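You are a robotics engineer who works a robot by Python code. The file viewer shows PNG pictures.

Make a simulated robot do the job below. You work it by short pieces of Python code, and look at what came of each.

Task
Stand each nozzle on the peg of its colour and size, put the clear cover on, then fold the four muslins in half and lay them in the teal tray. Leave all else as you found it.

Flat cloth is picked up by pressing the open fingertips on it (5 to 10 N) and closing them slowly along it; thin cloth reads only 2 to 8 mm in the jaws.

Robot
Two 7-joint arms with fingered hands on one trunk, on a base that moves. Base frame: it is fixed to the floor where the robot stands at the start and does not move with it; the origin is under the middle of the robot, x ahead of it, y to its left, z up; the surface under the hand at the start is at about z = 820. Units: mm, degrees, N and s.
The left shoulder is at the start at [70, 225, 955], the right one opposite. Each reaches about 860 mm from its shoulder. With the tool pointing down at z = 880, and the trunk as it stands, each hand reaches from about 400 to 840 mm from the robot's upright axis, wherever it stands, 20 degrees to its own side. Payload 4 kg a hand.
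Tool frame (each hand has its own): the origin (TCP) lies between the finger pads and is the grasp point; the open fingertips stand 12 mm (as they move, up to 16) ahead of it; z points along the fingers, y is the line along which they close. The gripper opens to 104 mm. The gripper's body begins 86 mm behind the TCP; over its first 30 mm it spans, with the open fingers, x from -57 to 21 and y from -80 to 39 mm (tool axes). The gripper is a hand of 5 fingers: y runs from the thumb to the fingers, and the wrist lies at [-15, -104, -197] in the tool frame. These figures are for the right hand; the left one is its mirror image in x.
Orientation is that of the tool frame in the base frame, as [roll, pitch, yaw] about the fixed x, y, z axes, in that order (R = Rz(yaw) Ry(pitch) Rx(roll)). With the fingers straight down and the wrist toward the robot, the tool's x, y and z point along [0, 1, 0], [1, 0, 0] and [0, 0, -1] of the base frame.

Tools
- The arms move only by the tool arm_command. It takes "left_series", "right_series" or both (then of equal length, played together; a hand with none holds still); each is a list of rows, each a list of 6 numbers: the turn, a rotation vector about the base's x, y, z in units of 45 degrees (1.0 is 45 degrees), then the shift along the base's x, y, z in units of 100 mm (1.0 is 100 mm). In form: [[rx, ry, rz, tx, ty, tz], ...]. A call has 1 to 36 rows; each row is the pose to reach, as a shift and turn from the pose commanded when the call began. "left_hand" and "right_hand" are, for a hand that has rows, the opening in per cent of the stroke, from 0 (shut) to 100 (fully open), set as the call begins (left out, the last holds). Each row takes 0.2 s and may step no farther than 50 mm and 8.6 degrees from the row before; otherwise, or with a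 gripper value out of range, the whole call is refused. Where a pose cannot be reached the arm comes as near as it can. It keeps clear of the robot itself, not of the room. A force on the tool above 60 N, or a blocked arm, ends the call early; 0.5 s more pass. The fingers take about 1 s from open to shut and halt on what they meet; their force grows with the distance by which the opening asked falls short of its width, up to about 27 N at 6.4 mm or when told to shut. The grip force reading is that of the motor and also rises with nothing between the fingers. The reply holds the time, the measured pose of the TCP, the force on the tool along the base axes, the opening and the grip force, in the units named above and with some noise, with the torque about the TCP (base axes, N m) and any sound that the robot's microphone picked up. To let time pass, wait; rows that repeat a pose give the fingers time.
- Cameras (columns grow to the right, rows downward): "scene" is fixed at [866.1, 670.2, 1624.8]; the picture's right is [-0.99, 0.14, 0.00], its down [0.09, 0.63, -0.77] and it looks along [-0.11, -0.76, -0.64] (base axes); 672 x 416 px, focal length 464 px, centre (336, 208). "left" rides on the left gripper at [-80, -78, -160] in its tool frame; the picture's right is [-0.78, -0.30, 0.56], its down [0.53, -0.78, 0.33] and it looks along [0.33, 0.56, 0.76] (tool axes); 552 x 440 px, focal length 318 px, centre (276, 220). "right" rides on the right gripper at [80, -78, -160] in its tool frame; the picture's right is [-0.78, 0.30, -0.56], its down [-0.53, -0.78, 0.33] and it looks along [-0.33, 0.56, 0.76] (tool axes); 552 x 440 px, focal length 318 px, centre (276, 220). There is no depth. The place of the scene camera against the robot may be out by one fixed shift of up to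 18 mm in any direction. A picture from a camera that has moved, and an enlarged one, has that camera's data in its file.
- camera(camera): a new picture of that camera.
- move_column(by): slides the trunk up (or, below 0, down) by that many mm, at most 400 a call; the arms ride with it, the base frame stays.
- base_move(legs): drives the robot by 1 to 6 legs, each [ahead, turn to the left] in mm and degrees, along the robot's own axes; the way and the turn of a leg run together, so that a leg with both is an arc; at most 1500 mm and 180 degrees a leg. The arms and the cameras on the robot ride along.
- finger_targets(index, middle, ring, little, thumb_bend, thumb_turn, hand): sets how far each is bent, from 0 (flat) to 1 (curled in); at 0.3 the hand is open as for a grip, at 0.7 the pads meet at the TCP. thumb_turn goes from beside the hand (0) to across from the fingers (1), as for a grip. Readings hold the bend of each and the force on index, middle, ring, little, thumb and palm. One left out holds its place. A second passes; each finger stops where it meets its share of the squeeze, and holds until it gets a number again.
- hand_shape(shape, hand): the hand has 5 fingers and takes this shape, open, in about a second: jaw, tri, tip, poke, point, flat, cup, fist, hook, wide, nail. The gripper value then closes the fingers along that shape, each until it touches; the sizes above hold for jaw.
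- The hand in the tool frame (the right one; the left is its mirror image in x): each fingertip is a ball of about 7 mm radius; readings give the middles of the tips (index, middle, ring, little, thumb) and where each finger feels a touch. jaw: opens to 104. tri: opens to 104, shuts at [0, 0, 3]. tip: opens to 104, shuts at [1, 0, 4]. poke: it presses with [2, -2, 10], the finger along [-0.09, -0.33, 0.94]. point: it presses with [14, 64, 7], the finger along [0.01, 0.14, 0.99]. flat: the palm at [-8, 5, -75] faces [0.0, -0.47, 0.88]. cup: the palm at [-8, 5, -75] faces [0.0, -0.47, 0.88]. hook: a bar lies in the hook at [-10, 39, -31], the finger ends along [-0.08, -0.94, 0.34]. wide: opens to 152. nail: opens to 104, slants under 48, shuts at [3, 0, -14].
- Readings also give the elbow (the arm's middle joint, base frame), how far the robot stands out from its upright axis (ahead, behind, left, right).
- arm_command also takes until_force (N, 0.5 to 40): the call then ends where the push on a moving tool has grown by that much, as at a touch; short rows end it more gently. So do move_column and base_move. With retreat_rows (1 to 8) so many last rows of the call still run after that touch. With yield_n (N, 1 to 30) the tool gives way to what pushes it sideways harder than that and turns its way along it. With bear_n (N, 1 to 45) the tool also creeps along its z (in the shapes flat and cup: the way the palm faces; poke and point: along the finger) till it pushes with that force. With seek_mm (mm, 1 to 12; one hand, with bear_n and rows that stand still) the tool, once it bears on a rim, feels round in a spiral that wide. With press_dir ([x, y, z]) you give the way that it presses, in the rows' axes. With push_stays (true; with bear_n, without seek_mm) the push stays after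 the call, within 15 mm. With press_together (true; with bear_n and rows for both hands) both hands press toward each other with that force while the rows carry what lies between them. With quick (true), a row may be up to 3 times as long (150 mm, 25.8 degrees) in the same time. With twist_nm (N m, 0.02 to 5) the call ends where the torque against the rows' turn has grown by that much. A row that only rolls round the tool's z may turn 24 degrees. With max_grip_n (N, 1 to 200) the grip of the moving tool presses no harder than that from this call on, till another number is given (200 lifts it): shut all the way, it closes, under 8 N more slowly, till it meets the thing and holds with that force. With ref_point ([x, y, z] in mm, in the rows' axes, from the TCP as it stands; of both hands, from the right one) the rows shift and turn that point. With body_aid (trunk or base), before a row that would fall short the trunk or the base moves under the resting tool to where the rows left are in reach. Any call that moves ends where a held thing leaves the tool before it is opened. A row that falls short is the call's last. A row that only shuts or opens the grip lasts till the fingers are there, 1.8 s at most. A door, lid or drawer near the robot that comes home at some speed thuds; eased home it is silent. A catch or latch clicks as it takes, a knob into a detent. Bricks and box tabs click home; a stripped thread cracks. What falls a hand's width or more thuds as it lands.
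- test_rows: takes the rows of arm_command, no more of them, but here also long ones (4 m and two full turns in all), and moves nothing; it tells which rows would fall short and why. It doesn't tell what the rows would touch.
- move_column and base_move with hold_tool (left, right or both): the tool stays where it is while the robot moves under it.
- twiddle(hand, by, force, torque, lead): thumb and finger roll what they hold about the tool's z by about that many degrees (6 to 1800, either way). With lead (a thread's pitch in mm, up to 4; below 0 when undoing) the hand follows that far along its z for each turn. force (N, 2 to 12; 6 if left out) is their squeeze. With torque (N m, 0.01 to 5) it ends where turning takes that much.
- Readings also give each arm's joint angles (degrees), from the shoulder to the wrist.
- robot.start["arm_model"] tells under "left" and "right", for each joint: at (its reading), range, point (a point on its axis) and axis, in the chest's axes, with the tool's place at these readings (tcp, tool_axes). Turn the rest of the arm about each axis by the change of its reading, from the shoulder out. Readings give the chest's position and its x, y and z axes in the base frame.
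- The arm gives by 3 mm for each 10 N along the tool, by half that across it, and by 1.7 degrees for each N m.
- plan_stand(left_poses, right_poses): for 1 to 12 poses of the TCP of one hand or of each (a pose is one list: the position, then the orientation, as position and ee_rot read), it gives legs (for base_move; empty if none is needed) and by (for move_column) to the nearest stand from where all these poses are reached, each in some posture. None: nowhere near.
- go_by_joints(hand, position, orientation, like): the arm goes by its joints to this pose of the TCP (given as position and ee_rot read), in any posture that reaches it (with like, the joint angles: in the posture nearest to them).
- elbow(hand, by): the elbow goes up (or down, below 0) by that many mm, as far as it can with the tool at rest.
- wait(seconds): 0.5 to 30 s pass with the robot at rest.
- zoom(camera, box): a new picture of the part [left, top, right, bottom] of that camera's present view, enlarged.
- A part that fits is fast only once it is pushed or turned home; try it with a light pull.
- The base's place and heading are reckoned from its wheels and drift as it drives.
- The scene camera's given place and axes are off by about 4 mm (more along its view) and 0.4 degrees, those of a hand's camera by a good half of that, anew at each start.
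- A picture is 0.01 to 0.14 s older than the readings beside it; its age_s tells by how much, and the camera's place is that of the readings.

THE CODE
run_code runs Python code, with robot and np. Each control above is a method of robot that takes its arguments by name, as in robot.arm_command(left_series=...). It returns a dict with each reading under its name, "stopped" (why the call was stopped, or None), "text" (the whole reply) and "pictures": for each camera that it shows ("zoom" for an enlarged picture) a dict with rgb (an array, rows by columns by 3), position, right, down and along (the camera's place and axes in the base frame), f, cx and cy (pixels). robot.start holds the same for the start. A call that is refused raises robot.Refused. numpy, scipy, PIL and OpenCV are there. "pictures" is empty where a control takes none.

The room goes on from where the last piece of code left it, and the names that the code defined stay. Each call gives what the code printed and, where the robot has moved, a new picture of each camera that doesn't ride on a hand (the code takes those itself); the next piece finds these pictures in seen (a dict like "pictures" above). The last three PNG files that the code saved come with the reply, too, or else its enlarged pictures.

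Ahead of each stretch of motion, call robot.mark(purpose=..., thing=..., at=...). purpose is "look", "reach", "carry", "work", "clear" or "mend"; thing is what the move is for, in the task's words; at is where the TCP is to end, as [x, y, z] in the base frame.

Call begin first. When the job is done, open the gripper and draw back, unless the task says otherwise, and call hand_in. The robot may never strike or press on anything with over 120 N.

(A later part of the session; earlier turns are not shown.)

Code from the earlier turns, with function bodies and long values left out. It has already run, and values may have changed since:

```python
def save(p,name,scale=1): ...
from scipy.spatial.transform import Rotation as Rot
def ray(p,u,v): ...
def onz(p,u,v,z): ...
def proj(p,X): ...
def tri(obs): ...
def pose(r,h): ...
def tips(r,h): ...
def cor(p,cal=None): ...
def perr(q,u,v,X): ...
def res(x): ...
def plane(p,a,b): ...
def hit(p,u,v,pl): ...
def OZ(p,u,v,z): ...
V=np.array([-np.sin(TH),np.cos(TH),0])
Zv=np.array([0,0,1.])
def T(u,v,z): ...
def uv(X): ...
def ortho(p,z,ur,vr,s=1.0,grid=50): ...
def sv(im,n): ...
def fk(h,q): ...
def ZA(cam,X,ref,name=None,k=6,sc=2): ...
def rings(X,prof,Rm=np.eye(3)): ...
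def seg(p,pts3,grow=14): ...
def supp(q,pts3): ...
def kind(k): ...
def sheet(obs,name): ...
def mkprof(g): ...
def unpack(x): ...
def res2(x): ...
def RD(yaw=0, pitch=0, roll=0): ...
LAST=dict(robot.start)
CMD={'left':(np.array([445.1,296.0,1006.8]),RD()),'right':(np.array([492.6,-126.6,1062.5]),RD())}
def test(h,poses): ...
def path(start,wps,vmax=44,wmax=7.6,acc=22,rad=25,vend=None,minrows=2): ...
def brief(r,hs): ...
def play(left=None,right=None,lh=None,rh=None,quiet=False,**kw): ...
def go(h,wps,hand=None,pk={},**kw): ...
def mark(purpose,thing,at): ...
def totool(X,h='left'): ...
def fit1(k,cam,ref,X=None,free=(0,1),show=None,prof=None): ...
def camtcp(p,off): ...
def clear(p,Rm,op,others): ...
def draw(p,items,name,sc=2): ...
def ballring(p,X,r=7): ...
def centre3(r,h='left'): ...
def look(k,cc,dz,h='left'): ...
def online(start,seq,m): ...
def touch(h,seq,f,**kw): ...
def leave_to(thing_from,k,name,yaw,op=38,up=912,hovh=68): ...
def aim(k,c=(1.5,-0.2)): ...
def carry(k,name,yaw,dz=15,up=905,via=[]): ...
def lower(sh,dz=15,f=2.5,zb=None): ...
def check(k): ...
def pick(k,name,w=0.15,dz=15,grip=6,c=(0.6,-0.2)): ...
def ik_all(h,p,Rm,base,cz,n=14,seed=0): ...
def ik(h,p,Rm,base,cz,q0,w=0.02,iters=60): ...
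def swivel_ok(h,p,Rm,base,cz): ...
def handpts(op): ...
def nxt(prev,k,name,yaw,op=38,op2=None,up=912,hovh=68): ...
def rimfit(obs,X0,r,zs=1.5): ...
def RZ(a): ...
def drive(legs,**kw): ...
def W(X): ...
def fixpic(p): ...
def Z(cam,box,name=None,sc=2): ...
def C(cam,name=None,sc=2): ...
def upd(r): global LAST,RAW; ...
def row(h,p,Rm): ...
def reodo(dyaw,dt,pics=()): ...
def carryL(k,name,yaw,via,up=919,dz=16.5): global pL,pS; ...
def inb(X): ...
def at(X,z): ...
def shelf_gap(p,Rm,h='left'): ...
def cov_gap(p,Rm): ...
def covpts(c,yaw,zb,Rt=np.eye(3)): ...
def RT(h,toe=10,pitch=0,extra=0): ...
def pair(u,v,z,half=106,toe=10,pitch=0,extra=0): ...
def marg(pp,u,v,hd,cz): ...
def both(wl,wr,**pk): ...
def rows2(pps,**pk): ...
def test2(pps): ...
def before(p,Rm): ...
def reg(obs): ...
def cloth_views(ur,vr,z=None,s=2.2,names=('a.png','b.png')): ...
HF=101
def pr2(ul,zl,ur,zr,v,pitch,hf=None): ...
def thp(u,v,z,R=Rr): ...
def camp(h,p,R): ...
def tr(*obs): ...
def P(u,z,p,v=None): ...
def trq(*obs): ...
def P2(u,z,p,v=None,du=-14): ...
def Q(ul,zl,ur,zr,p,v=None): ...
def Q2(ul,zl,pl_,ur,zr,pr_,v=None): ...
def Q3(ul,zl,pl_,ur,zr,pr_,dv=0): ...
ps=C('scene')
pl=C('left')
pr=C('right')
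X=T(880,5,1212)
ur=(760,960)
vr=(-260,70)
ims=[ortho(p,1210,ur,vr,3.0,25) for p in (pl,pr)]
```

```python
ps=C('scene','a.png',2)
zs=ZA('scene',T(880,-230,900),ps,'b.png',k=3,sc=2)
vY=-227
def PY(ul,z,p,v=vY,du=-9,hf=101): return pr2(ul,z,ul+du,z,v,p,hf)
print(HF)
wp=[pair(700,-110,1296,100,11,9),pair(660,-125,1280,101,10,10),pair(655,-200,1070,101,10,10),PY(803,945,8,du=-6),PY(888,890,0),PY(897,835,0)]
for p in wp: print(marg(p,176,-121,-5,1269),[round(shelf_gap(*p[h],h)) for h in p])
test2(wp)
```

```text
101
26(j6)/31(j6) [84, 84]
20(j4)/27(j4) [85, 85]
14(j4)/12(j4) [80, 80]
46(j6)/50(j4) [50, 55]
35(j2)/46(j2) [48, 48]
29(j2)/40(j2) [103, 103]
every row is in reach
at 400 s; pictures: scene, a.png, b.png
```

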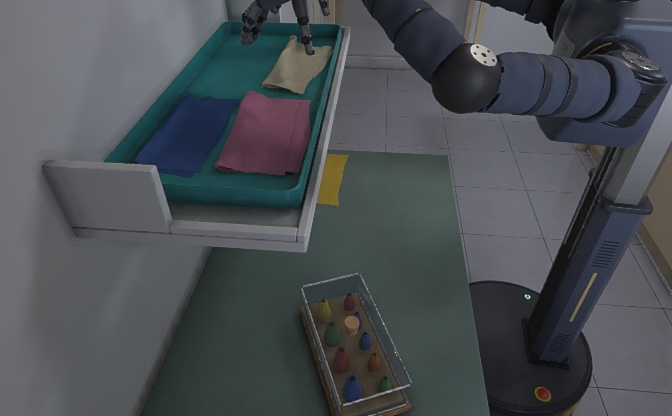

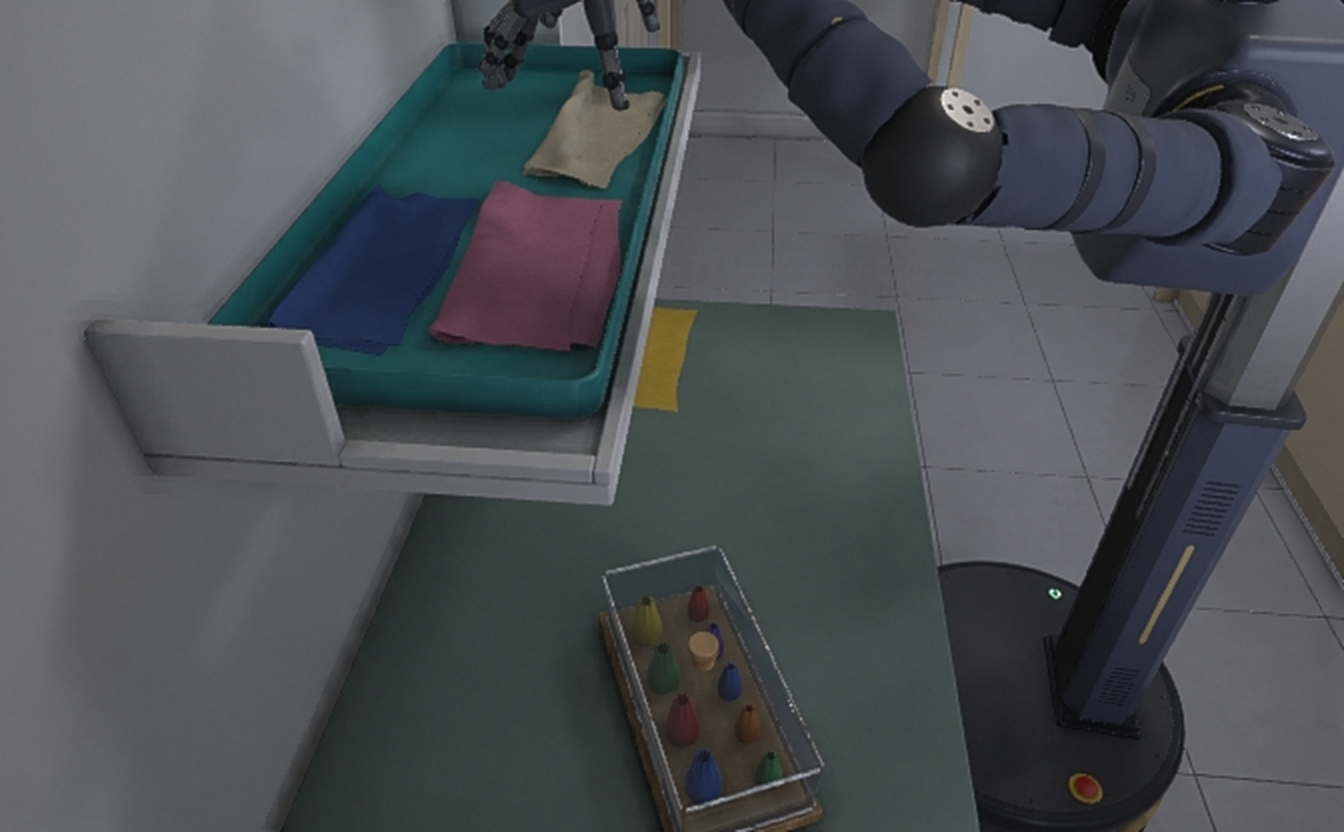

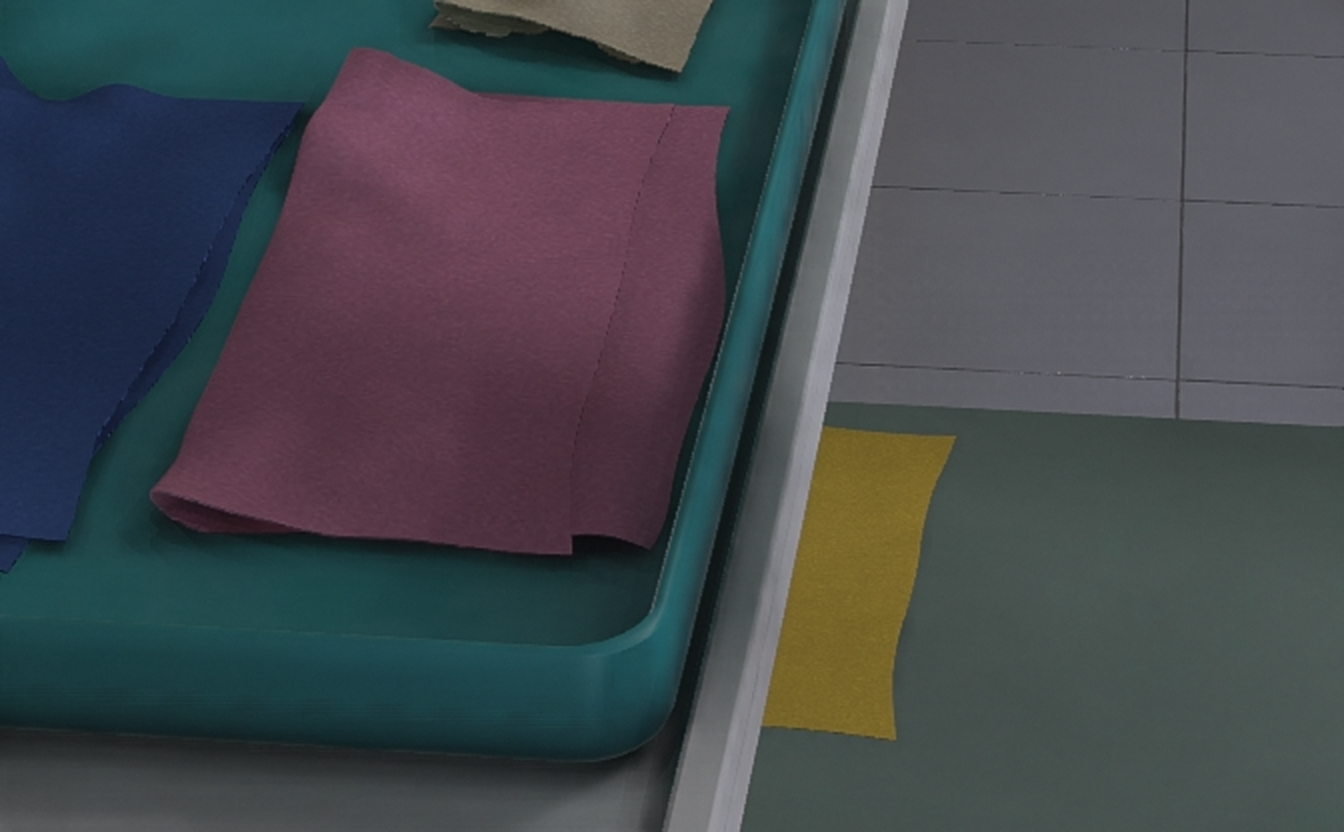

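```python
Rs_=RT('right',10,5)
thm=np.array([0,-24,6.]);fg=np.array([[6,23,8.],[-11,23,8],[-27,24,4]])
p=T(812,-152,1216)-Rs_@thm
print(uv(p),uv(p+fg@Rs_.T).round(0))
lp=(T(862,40,1296),CMD['left'][1])
r=robot.test_rows(left_series=[row('left',*lp)]*2,right_series=[row('right',p+Zv*30,Rs_),row('right',p,Rs_)]);print(r['text'][:600])
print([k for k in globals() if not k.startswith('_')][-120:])
```

```text
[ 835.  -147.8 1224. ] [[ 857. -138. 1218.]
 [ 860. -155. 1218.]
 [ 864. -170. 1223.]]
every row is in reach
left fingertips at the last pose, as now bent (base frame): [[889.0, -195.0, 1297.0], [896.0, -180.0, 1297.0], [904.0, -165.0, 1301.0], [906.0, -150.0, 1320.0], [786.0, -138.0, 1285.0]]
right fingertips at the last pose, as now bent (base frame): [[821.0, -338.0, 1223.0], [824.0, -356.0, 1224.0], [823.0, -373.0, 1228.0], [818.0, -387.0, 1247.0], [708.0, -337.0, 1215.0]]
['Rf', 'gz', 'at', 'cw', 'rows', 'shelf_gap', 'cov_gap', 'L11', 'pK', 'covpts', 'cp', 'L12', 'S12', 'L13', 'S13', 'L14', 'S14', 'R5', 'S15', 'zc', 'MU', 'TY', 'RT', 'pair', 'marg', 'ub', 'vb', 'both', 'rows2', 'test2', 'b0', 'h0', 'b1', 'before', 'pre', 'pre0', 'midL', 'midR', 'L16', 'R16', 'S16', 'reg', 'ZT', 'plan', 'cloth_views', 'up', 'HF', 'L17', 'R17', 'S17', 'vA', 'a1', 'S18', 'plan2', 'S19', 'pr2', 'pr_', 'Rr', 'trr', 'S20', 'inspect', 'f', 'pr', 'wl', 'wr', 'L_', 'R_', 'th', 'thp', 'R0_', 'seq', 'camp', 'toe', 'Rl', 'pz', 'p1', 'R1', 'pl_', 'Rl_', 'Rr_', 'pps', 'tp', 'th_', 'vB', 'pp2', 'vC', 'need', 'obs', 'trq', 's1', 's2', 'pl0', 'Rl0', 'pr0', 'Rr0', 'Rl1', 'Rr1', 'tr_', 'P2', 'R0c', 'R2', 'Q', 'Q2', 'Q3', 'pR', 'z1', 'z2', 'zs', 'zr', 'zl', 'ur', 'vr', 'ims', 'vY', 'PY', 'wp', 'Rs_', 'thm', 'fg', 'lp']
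at 400 s; pictures: scene
```

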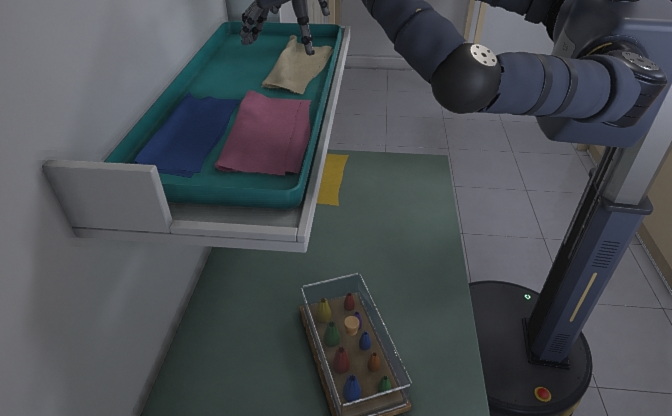

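```python
rows_=path(CMD['right'],[(p+Zv*35,Rs_),(p+Zv*2,Rs_)],vmax=30,acc=16)
r=robot.test_rows(right_series=[row('right',*q) for q in rows_]);print(r['text'][:200])
if r['text'].startswith('every'):
    mark('reach','cream muslin (smooth its fold)',p)
    play(right=rows_,rh=30)
    print(uv(tips(LAST,'right')).round(0))
    pl=C('left','a.png');zs=ZA('scene',T(850,-120,1215),ps,'c.png',k=7,sc=2)
```

```text
every row is in reach
right fingertips at the last pose, as now bent (base frame): [[821.0, -338.0, 1225.0], [824.0, -356.0, 1226.0], [823.0, -373.0, 1230.0], [818.0, -387.0, 1249.0], [708.0, -337.0, 
!! off by right [ 0.9 -0.8 -2.8]
right t 402.1 stop: None pos [ 776.2 -344.4 1223.2] uv [ 836.1 -148.4] rot [174.5, 1.2, 86.0] F [0.4, 0.3, -0.5] open 29.4 ff [0.1, 0.0, 0.0, 0.0, 0.1, 0.1] chest z 1270.2
[[ 853. -138. 1222.]
 [ 860. -155. 1223.]
 [ 860. -172. 1225.]
 [ 865. -187. 1238.]
 [ 821. -151. 1220.]]
at 402 s; pictures: scene, a.png, c.png
```

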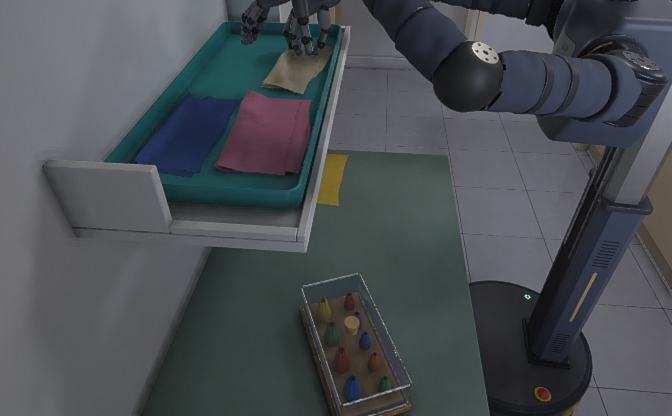

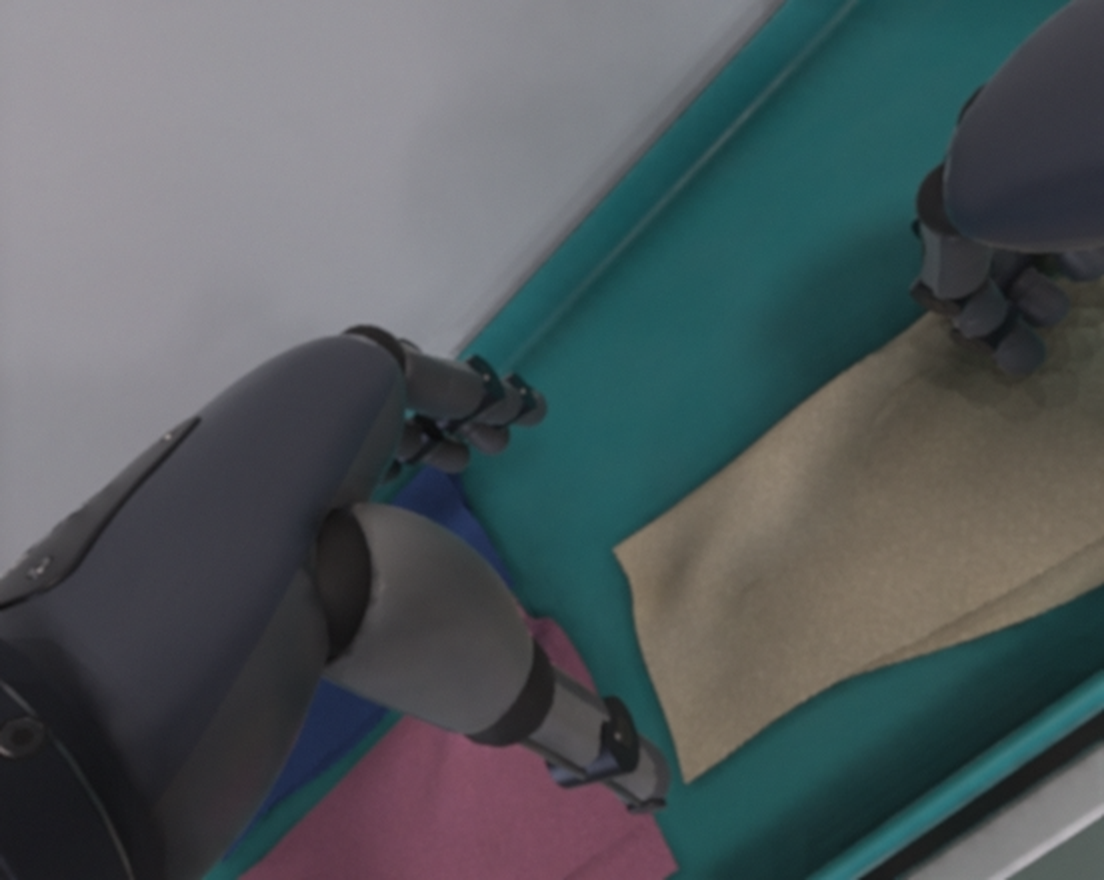

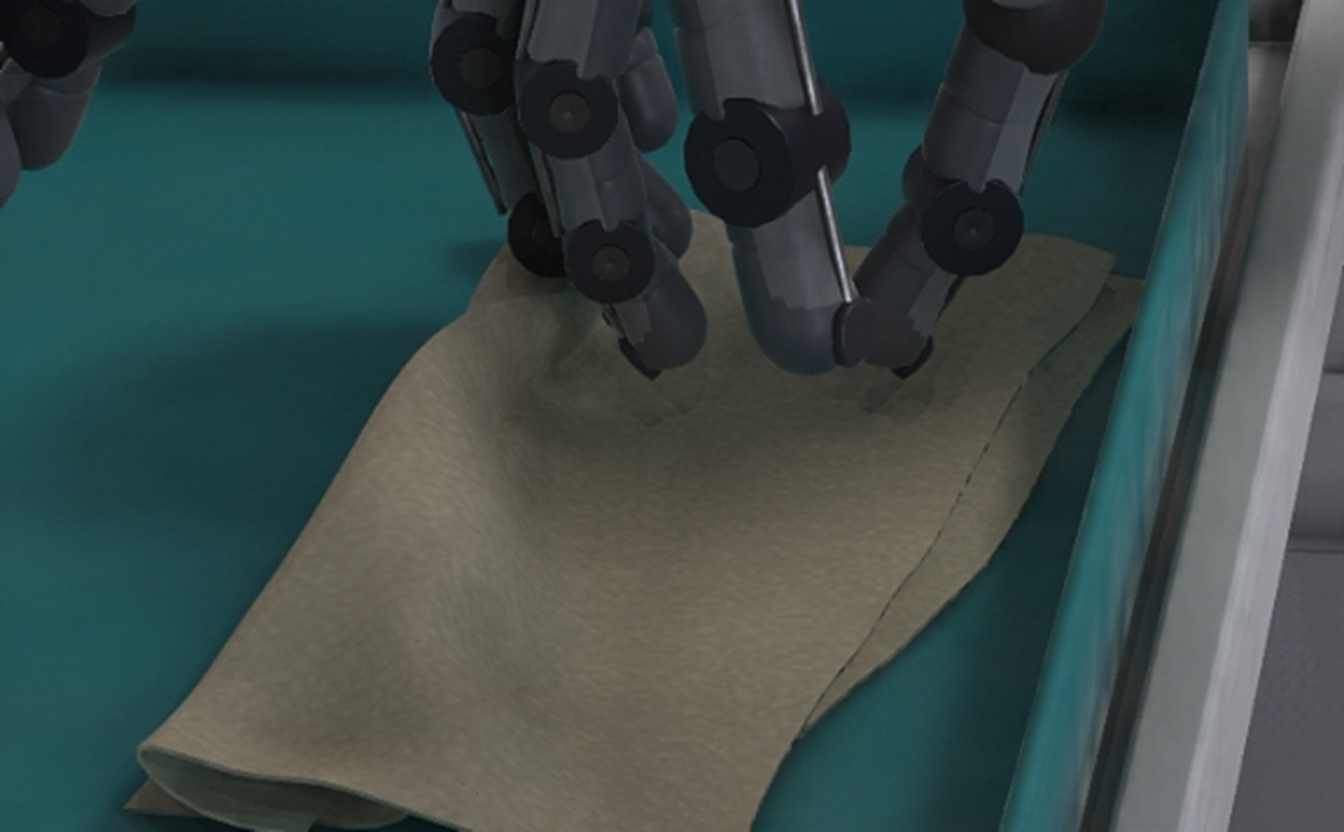

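```python
pm,Rm=pose(LAST,'right');tl=np.array(LAST['right_fingertips'][4])
Rn=RT('right',10,8);pn=T(819,-151,1214.5)-Rn@tl
mark('work','cream muslin (smooth its fold)',pn)
CMD['right']=(pm,Rm)
play(right=[(pm+(pn-pm)*0.6,Rn),(pn,Rn),(pn,Rn),(pn,Rn),(pn,Rn)],bear_n=3.5)
print(uv(tips(LAST,'right')).round(0),LAST['right_bend'],LAST['right_finger forces'])
```

```text
right t 403.2 stop: None pos [ 773.8 -345.6 1220.9] uv [ 834.1 -150.2] rot [172.2, 1.0, 86.1] F [0.5, 0.5, 4.8] open 30.2 ff [0.0, 0.0, 0.1, 0.0, 0.1, 0.1] chest z 1270.2
[[ 856. -140. 1221.]
 [ 860. -157. 1220.]
 [ 862. -174. 1224.]
 [ 864. -189. 1237.]
 [ 813. -154. 1215.]] [0.58, 0.58, 0.58, 0.58, 0.59, 1.0] [0.0, 0.0, 0.1, 0.0, 0.1, 0.1]
at 403 s; pictures: scene
```

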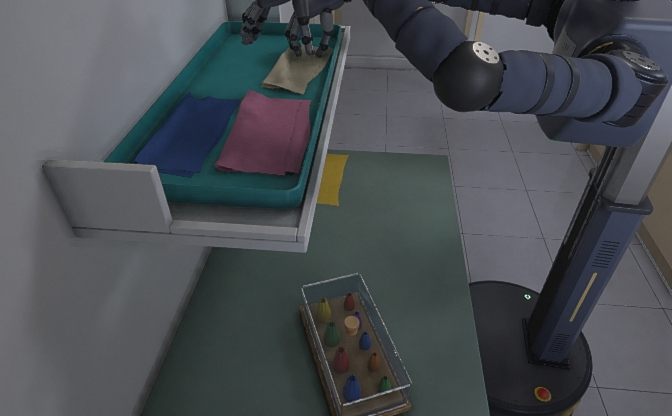

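```python
r=upd(robot.finger_targets(hand='right',index=0.26,middle=0.26,ring=0.26,little=0.26))
print(uv(tips(LAST,'right')).round(0),LAST['right_bend'],LAST['right_finger forces'],LAST['right_ft_force'])
pl=C('left','a.png');pr=C('right','b.png');zs=ZA('scene',T(850,-120,1215),ps,'c.png',k=7,sc=2)
```

```text
[[ 889. -134. 1225.]
 [ 900. -150. 1226.]
 [ 902. -167. 1231.]
 [ 893. -183. 1246.]
 [ 812. -154. 1216.]] [0.33, 0.27, 0.26, 0.34, 0.58, 1.0] [0.1, 0.0, 0.1, 0.0, 0.0, 0.1] [0.7, 0.5, 5.1]
at 404 s; pictures: scene, a.png, b.png, c.png
```

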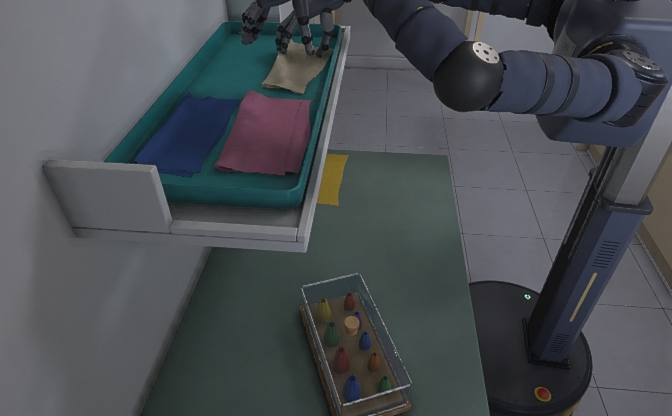

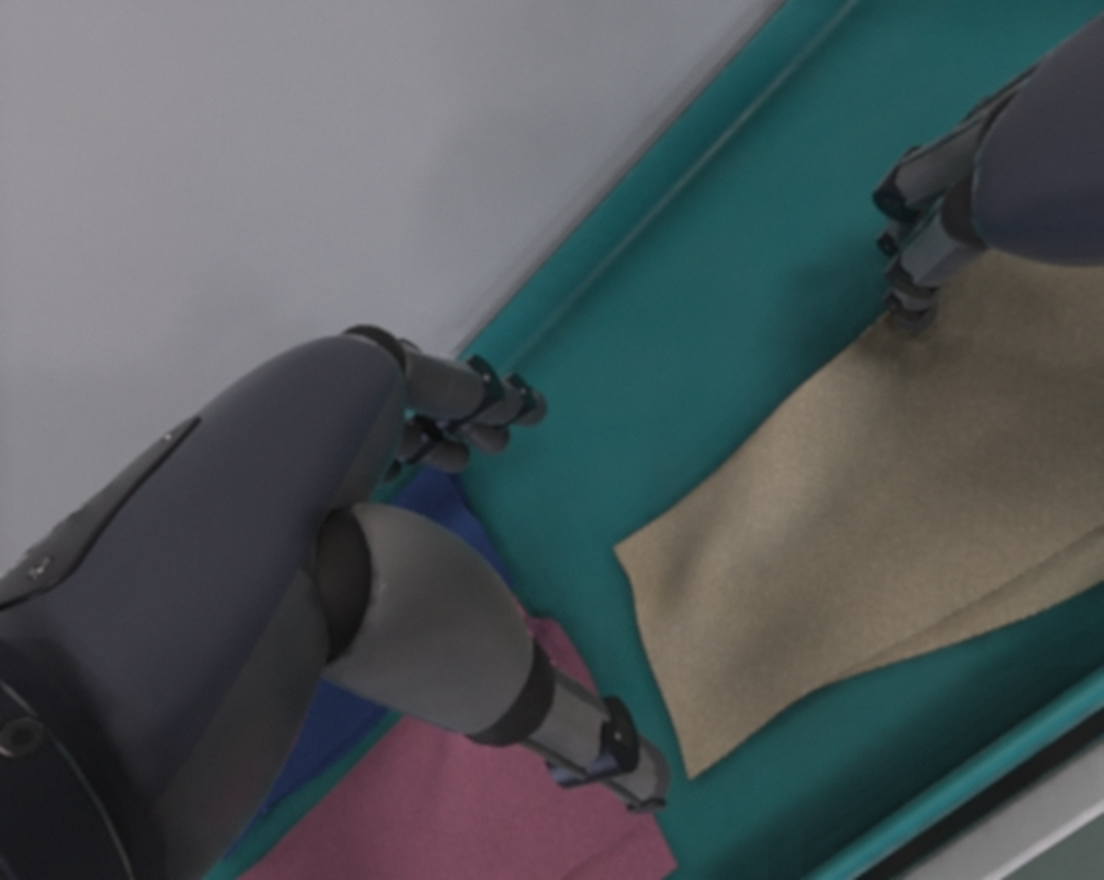

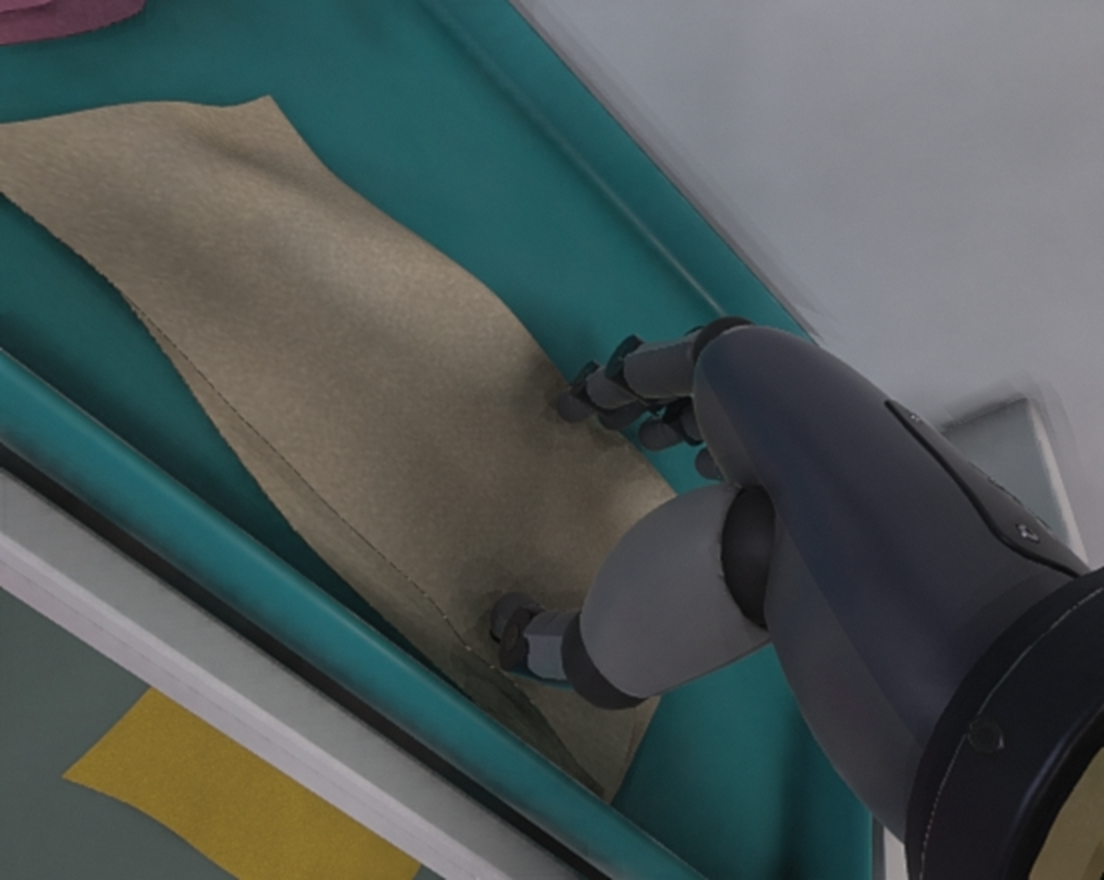

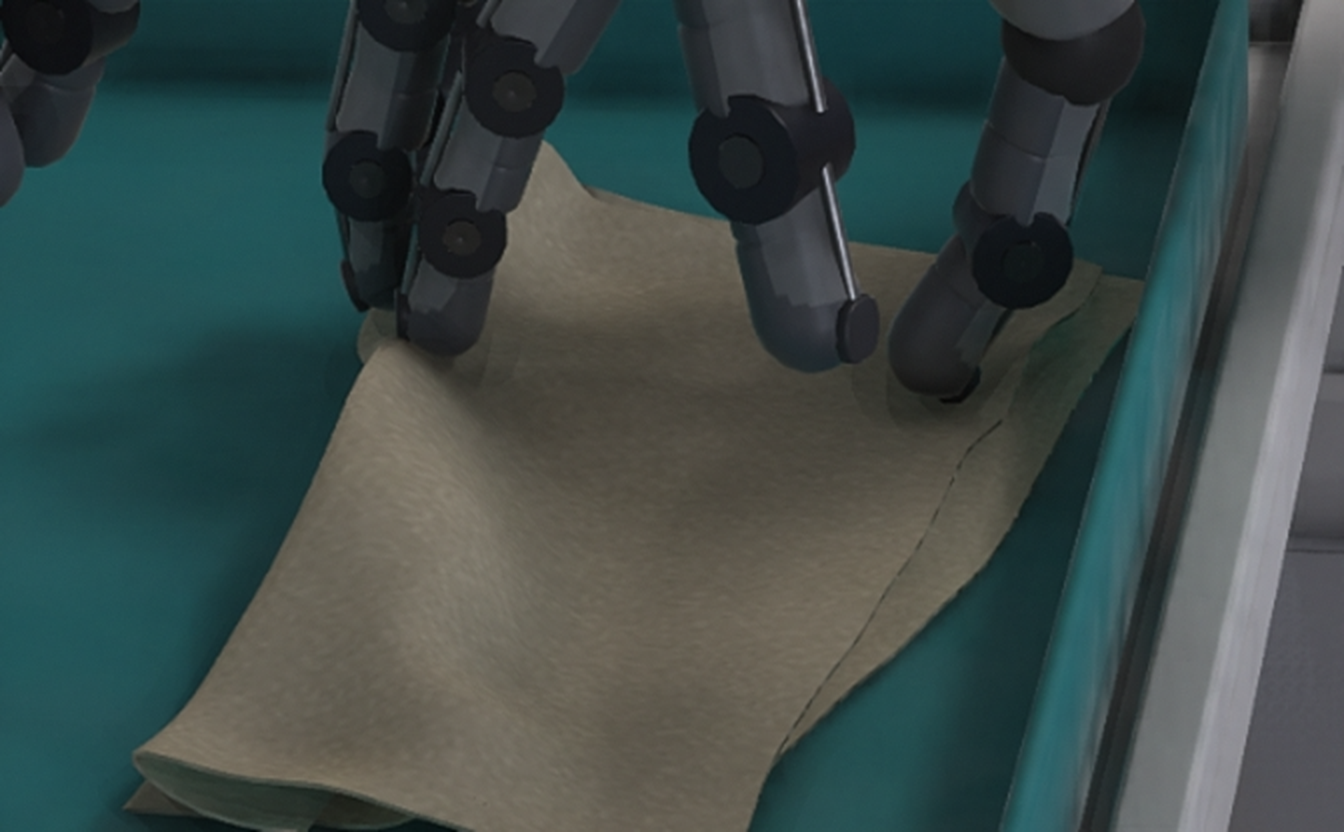

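```python
pm,Rm=CMD['right'];tl=np.array(LAST['right_fingertips'][4]);tw=pm+Rm@tl
seq=[]
for a in (2.2,4.4,6.3):
    Rn=Rot.from_rotvec(V*np.radians(a)).as_matrix()@Rm;seq.append((tw-Zv*0.8-Rn@tl,Rn))
print(uv(seq[-1][0]+np.array(LAST['right_fingertips'])@seq[-1][1].T).round(0))
mark('work','cream muslin (smooth its fold)',seq[-1][0])
play(right=seq)
print(uv(tips(LAST,'right')).round(0),LAST['right_finger forces'],LAST['right_ft_force'])
pl=C('left');pr=C('right');zs=ZA('scene',T(850,-120,1215),ps,'c.png',k=7,sc=2)
sv(np.vstack([ortho(p,1210,ur,vr,3.0,25) for p in (pl,pr)]),'a.png')
```

```text
[[ 889. -134. 1216.]
 [ 900. -150. 1216.]
 [ 903. -167. 1220.]
 [ 895. -183. 1237.]
 [ 812. -154. 1216.]]
right t 405.6 stop: None pos [ 773.9 -345.3 1215.1] uv [ 834.1 -149.9] rot [178.6, -0.2, 86.5] F [0.4, -0.6, 5.1] open 71.0 ff [0.0, 0.0, 0.1, 0.0, 0.0, 0.0] chest z 1270.2
[[ 896. -132. 1216.]
 [ 900. -149. 1213.]
 [ 904. -165. 1219.]
 [ 899. -182. 1236.]
 [ 812. -153. 1212.]] [0.0, 0.0, 0.1, 0.0, 0.0, 0.0] [0.4, -0.6, 5.1]
at 406 s; pictures: scene, c.png, a.png
```

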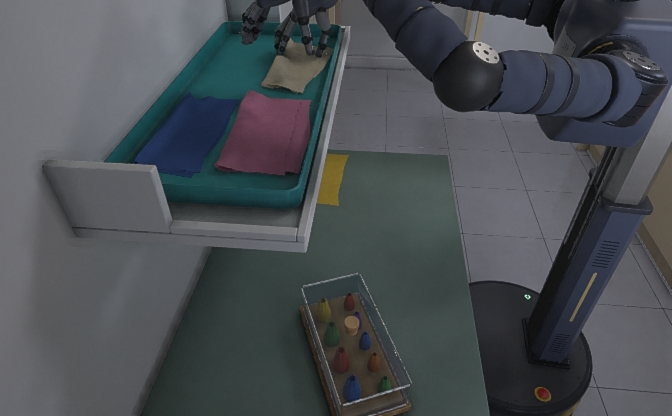

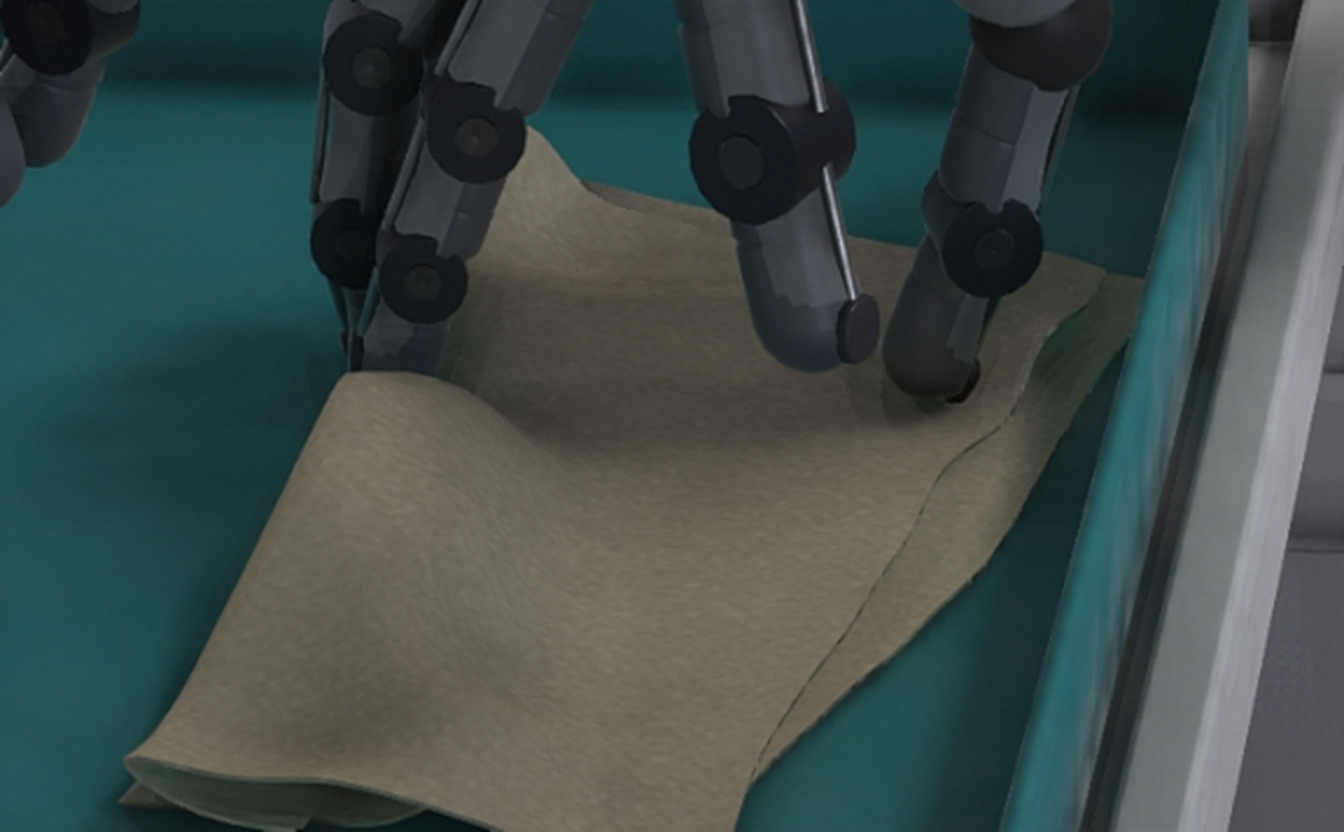

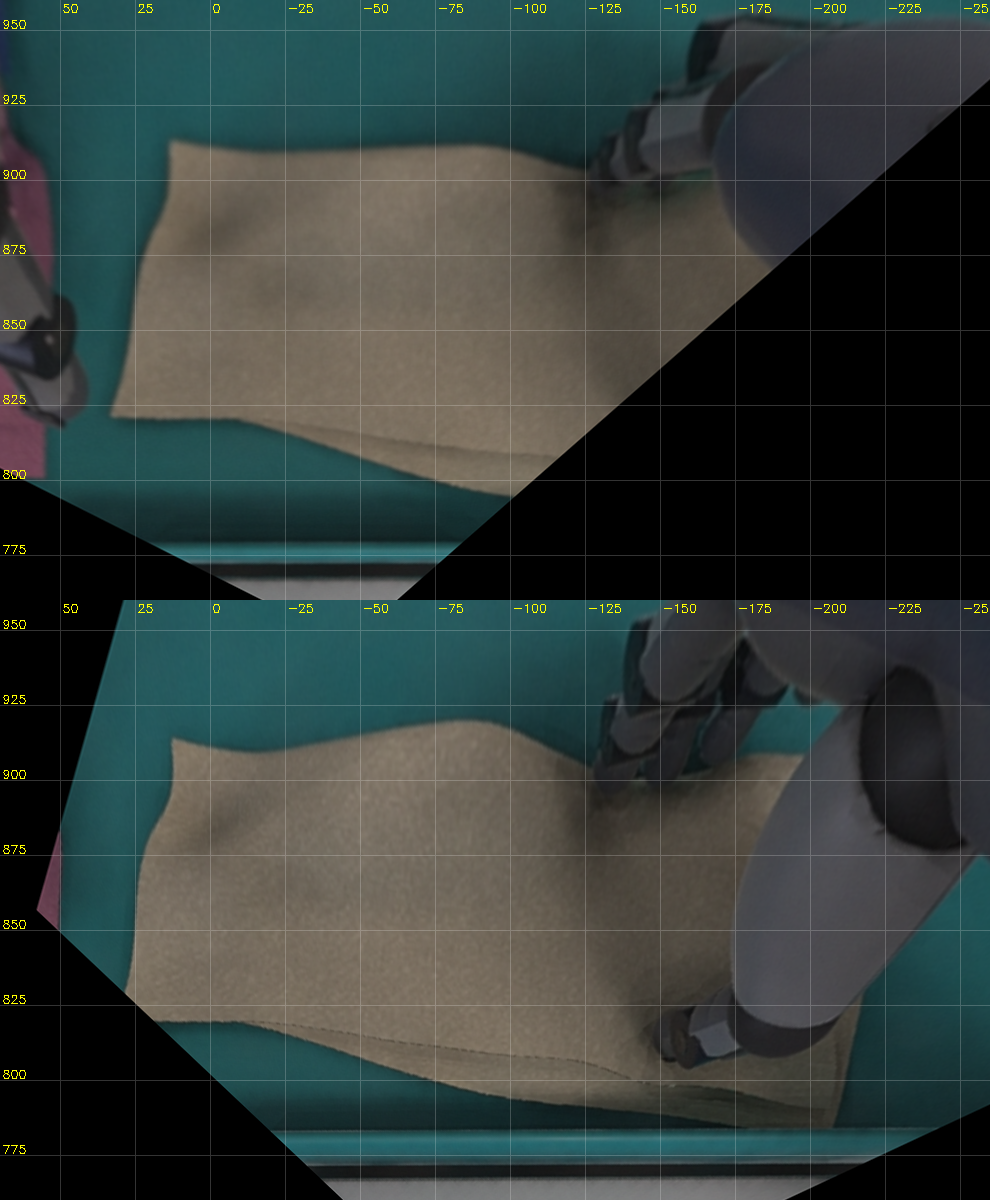

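```python
pm,Rm=CMD['right']
tg=(T(850,-190,1296),RT('right',11,8))
mark('clear','cream muslin',tg[0])
go('right',[(pm+Zv*30,Rm),tg],pk=dict(vmax=34,acc=14))
pl=C('left');pr=C('right');zs=ZA('scene',T(850,-110,1215),ps,'c.png',k=6,sc=2)
sv(np.vstack([ortho(p,1210,ur,vr,3.0,25) for p in (pl,pr)]),'a.png')
```

```text
right t 406.7 stop: stopped in row 3 (right hand): the held thing left the tool; the commanded pose is now the measured one pos [ 777.6 -347.4 1232.7] uv [ 838.2 -151. ] rot [178.6, 0.1, 86.3] F [0.3, -0.8, 0.1] open 75.4 ff [0.0, 0.0, 0.0, 0.1, 0.0, 0.0] chest z 1269.8
at 407 s; pictures: scene, c.png, a.png
```

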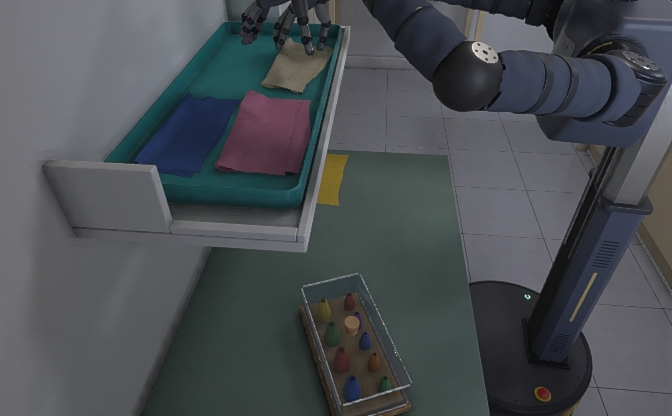

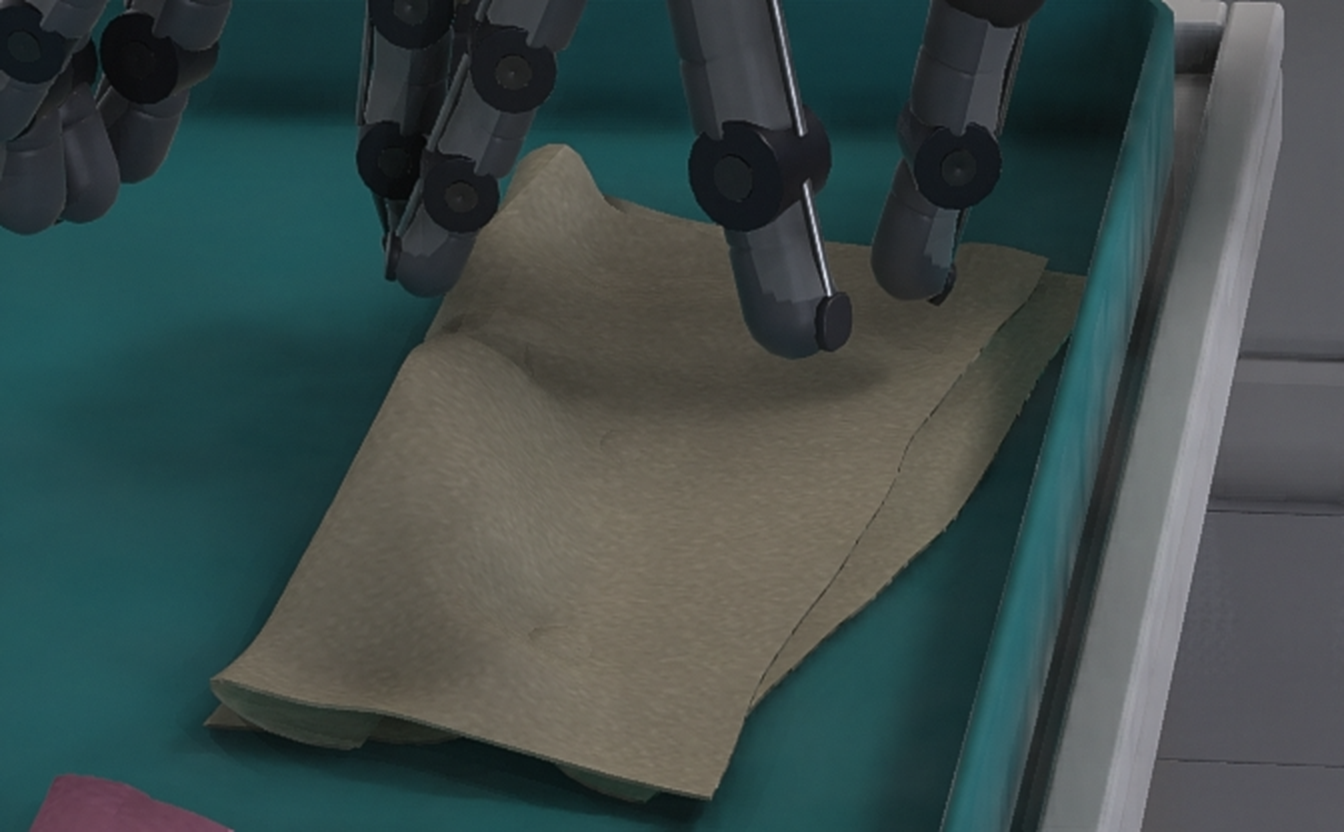

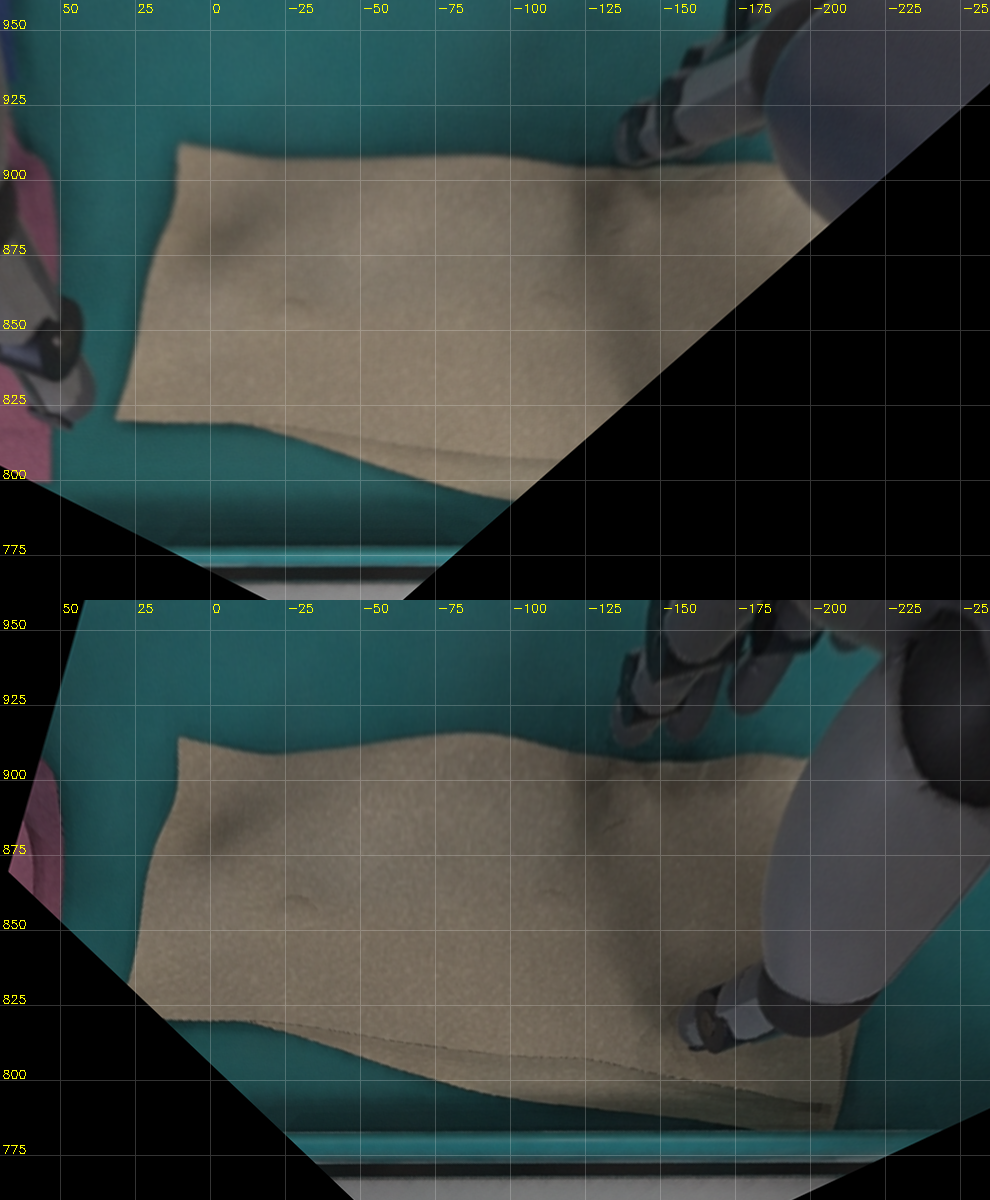

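```python
pm,Rm=CMD['right']
w1={'left':(T(850,4,1297),RT('left',11,7)),'right':(T(838,-172,1294),RT('right',11,6))}
wps=[w1,pair(690,-118,1297,101,10,10),pair(658,-135,1262,101,10,10),pair(655,-200,1070,101,10,10),PY(803,945,8,du=-6)]
wl,wr=rows2(wps)
print(len(wl),min(shelf_gap(*q,'left') for q in wl),min(shelf_gap(*q,'right') for q in wr[3:]))
print([uv(q[0]).round(0).tolist() for q in wr[:9]])
r=robot.test_rows(left_series=[row('left',*q) for q in wl],right_series=[row('right',*q) for q in wr]);print(r['text'][:120])
if r['text'].startswith('every'):
    mark('reach','yellow muslin',wr[-1][0])
    play(left=wl,right=wr)
    cloth_views((720,1050),(-400,-60))
    pl=C('left','b.png');pr=C('right','c.png')
```

```text
18 48.79882775243766 48.79882775243766
[[838.0, -156.0, 1247.0], [837.0, -168.0, 1280.0], [812.0, -180.0, 1295.0], [772.0, -193.0, 1295.0], [733.0, -205.0, 1296.0], [696.0, -218.0, 1294.0], [667.0, -232.0, 1270.0], [658.0, -246.0, 1234.0], [657.0, -259.0, 1193.0]]
every row is in reach
left fingertips at the last pose, as now bent (base frame): [[792.0, -341.0, 947.0], [799.0, -325.
!! off by left [ 2.4 -1.5 -3.5]
!! off by right [-2.8 -2.3 -2.3]
left t 410.8 stop: None pos [ 751.8 -316.2  941.5] uv [ 805.7 -126.9] rot [171.7, -1.9, 66.0] F [0.0, -0.7, 0.2] open 101.2 ff [0.1, 0.0, 0.0, 0.1, 0.1, 0.0] chest z 1271.7
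right t 410.8 stop: None pos [ 692.4 -511.7  942.7] uv [ 794.8 -330.9] rot [172.0, 1.3, 86.4] F [0.0, -0.2, 0.1] open 75.5 ff [0.1, 0.0, 0.0, 0.0, 0.0, 0.0] chest z 1271.7
at 411 s; pictures: scene, a.png, b.png, c.png
```

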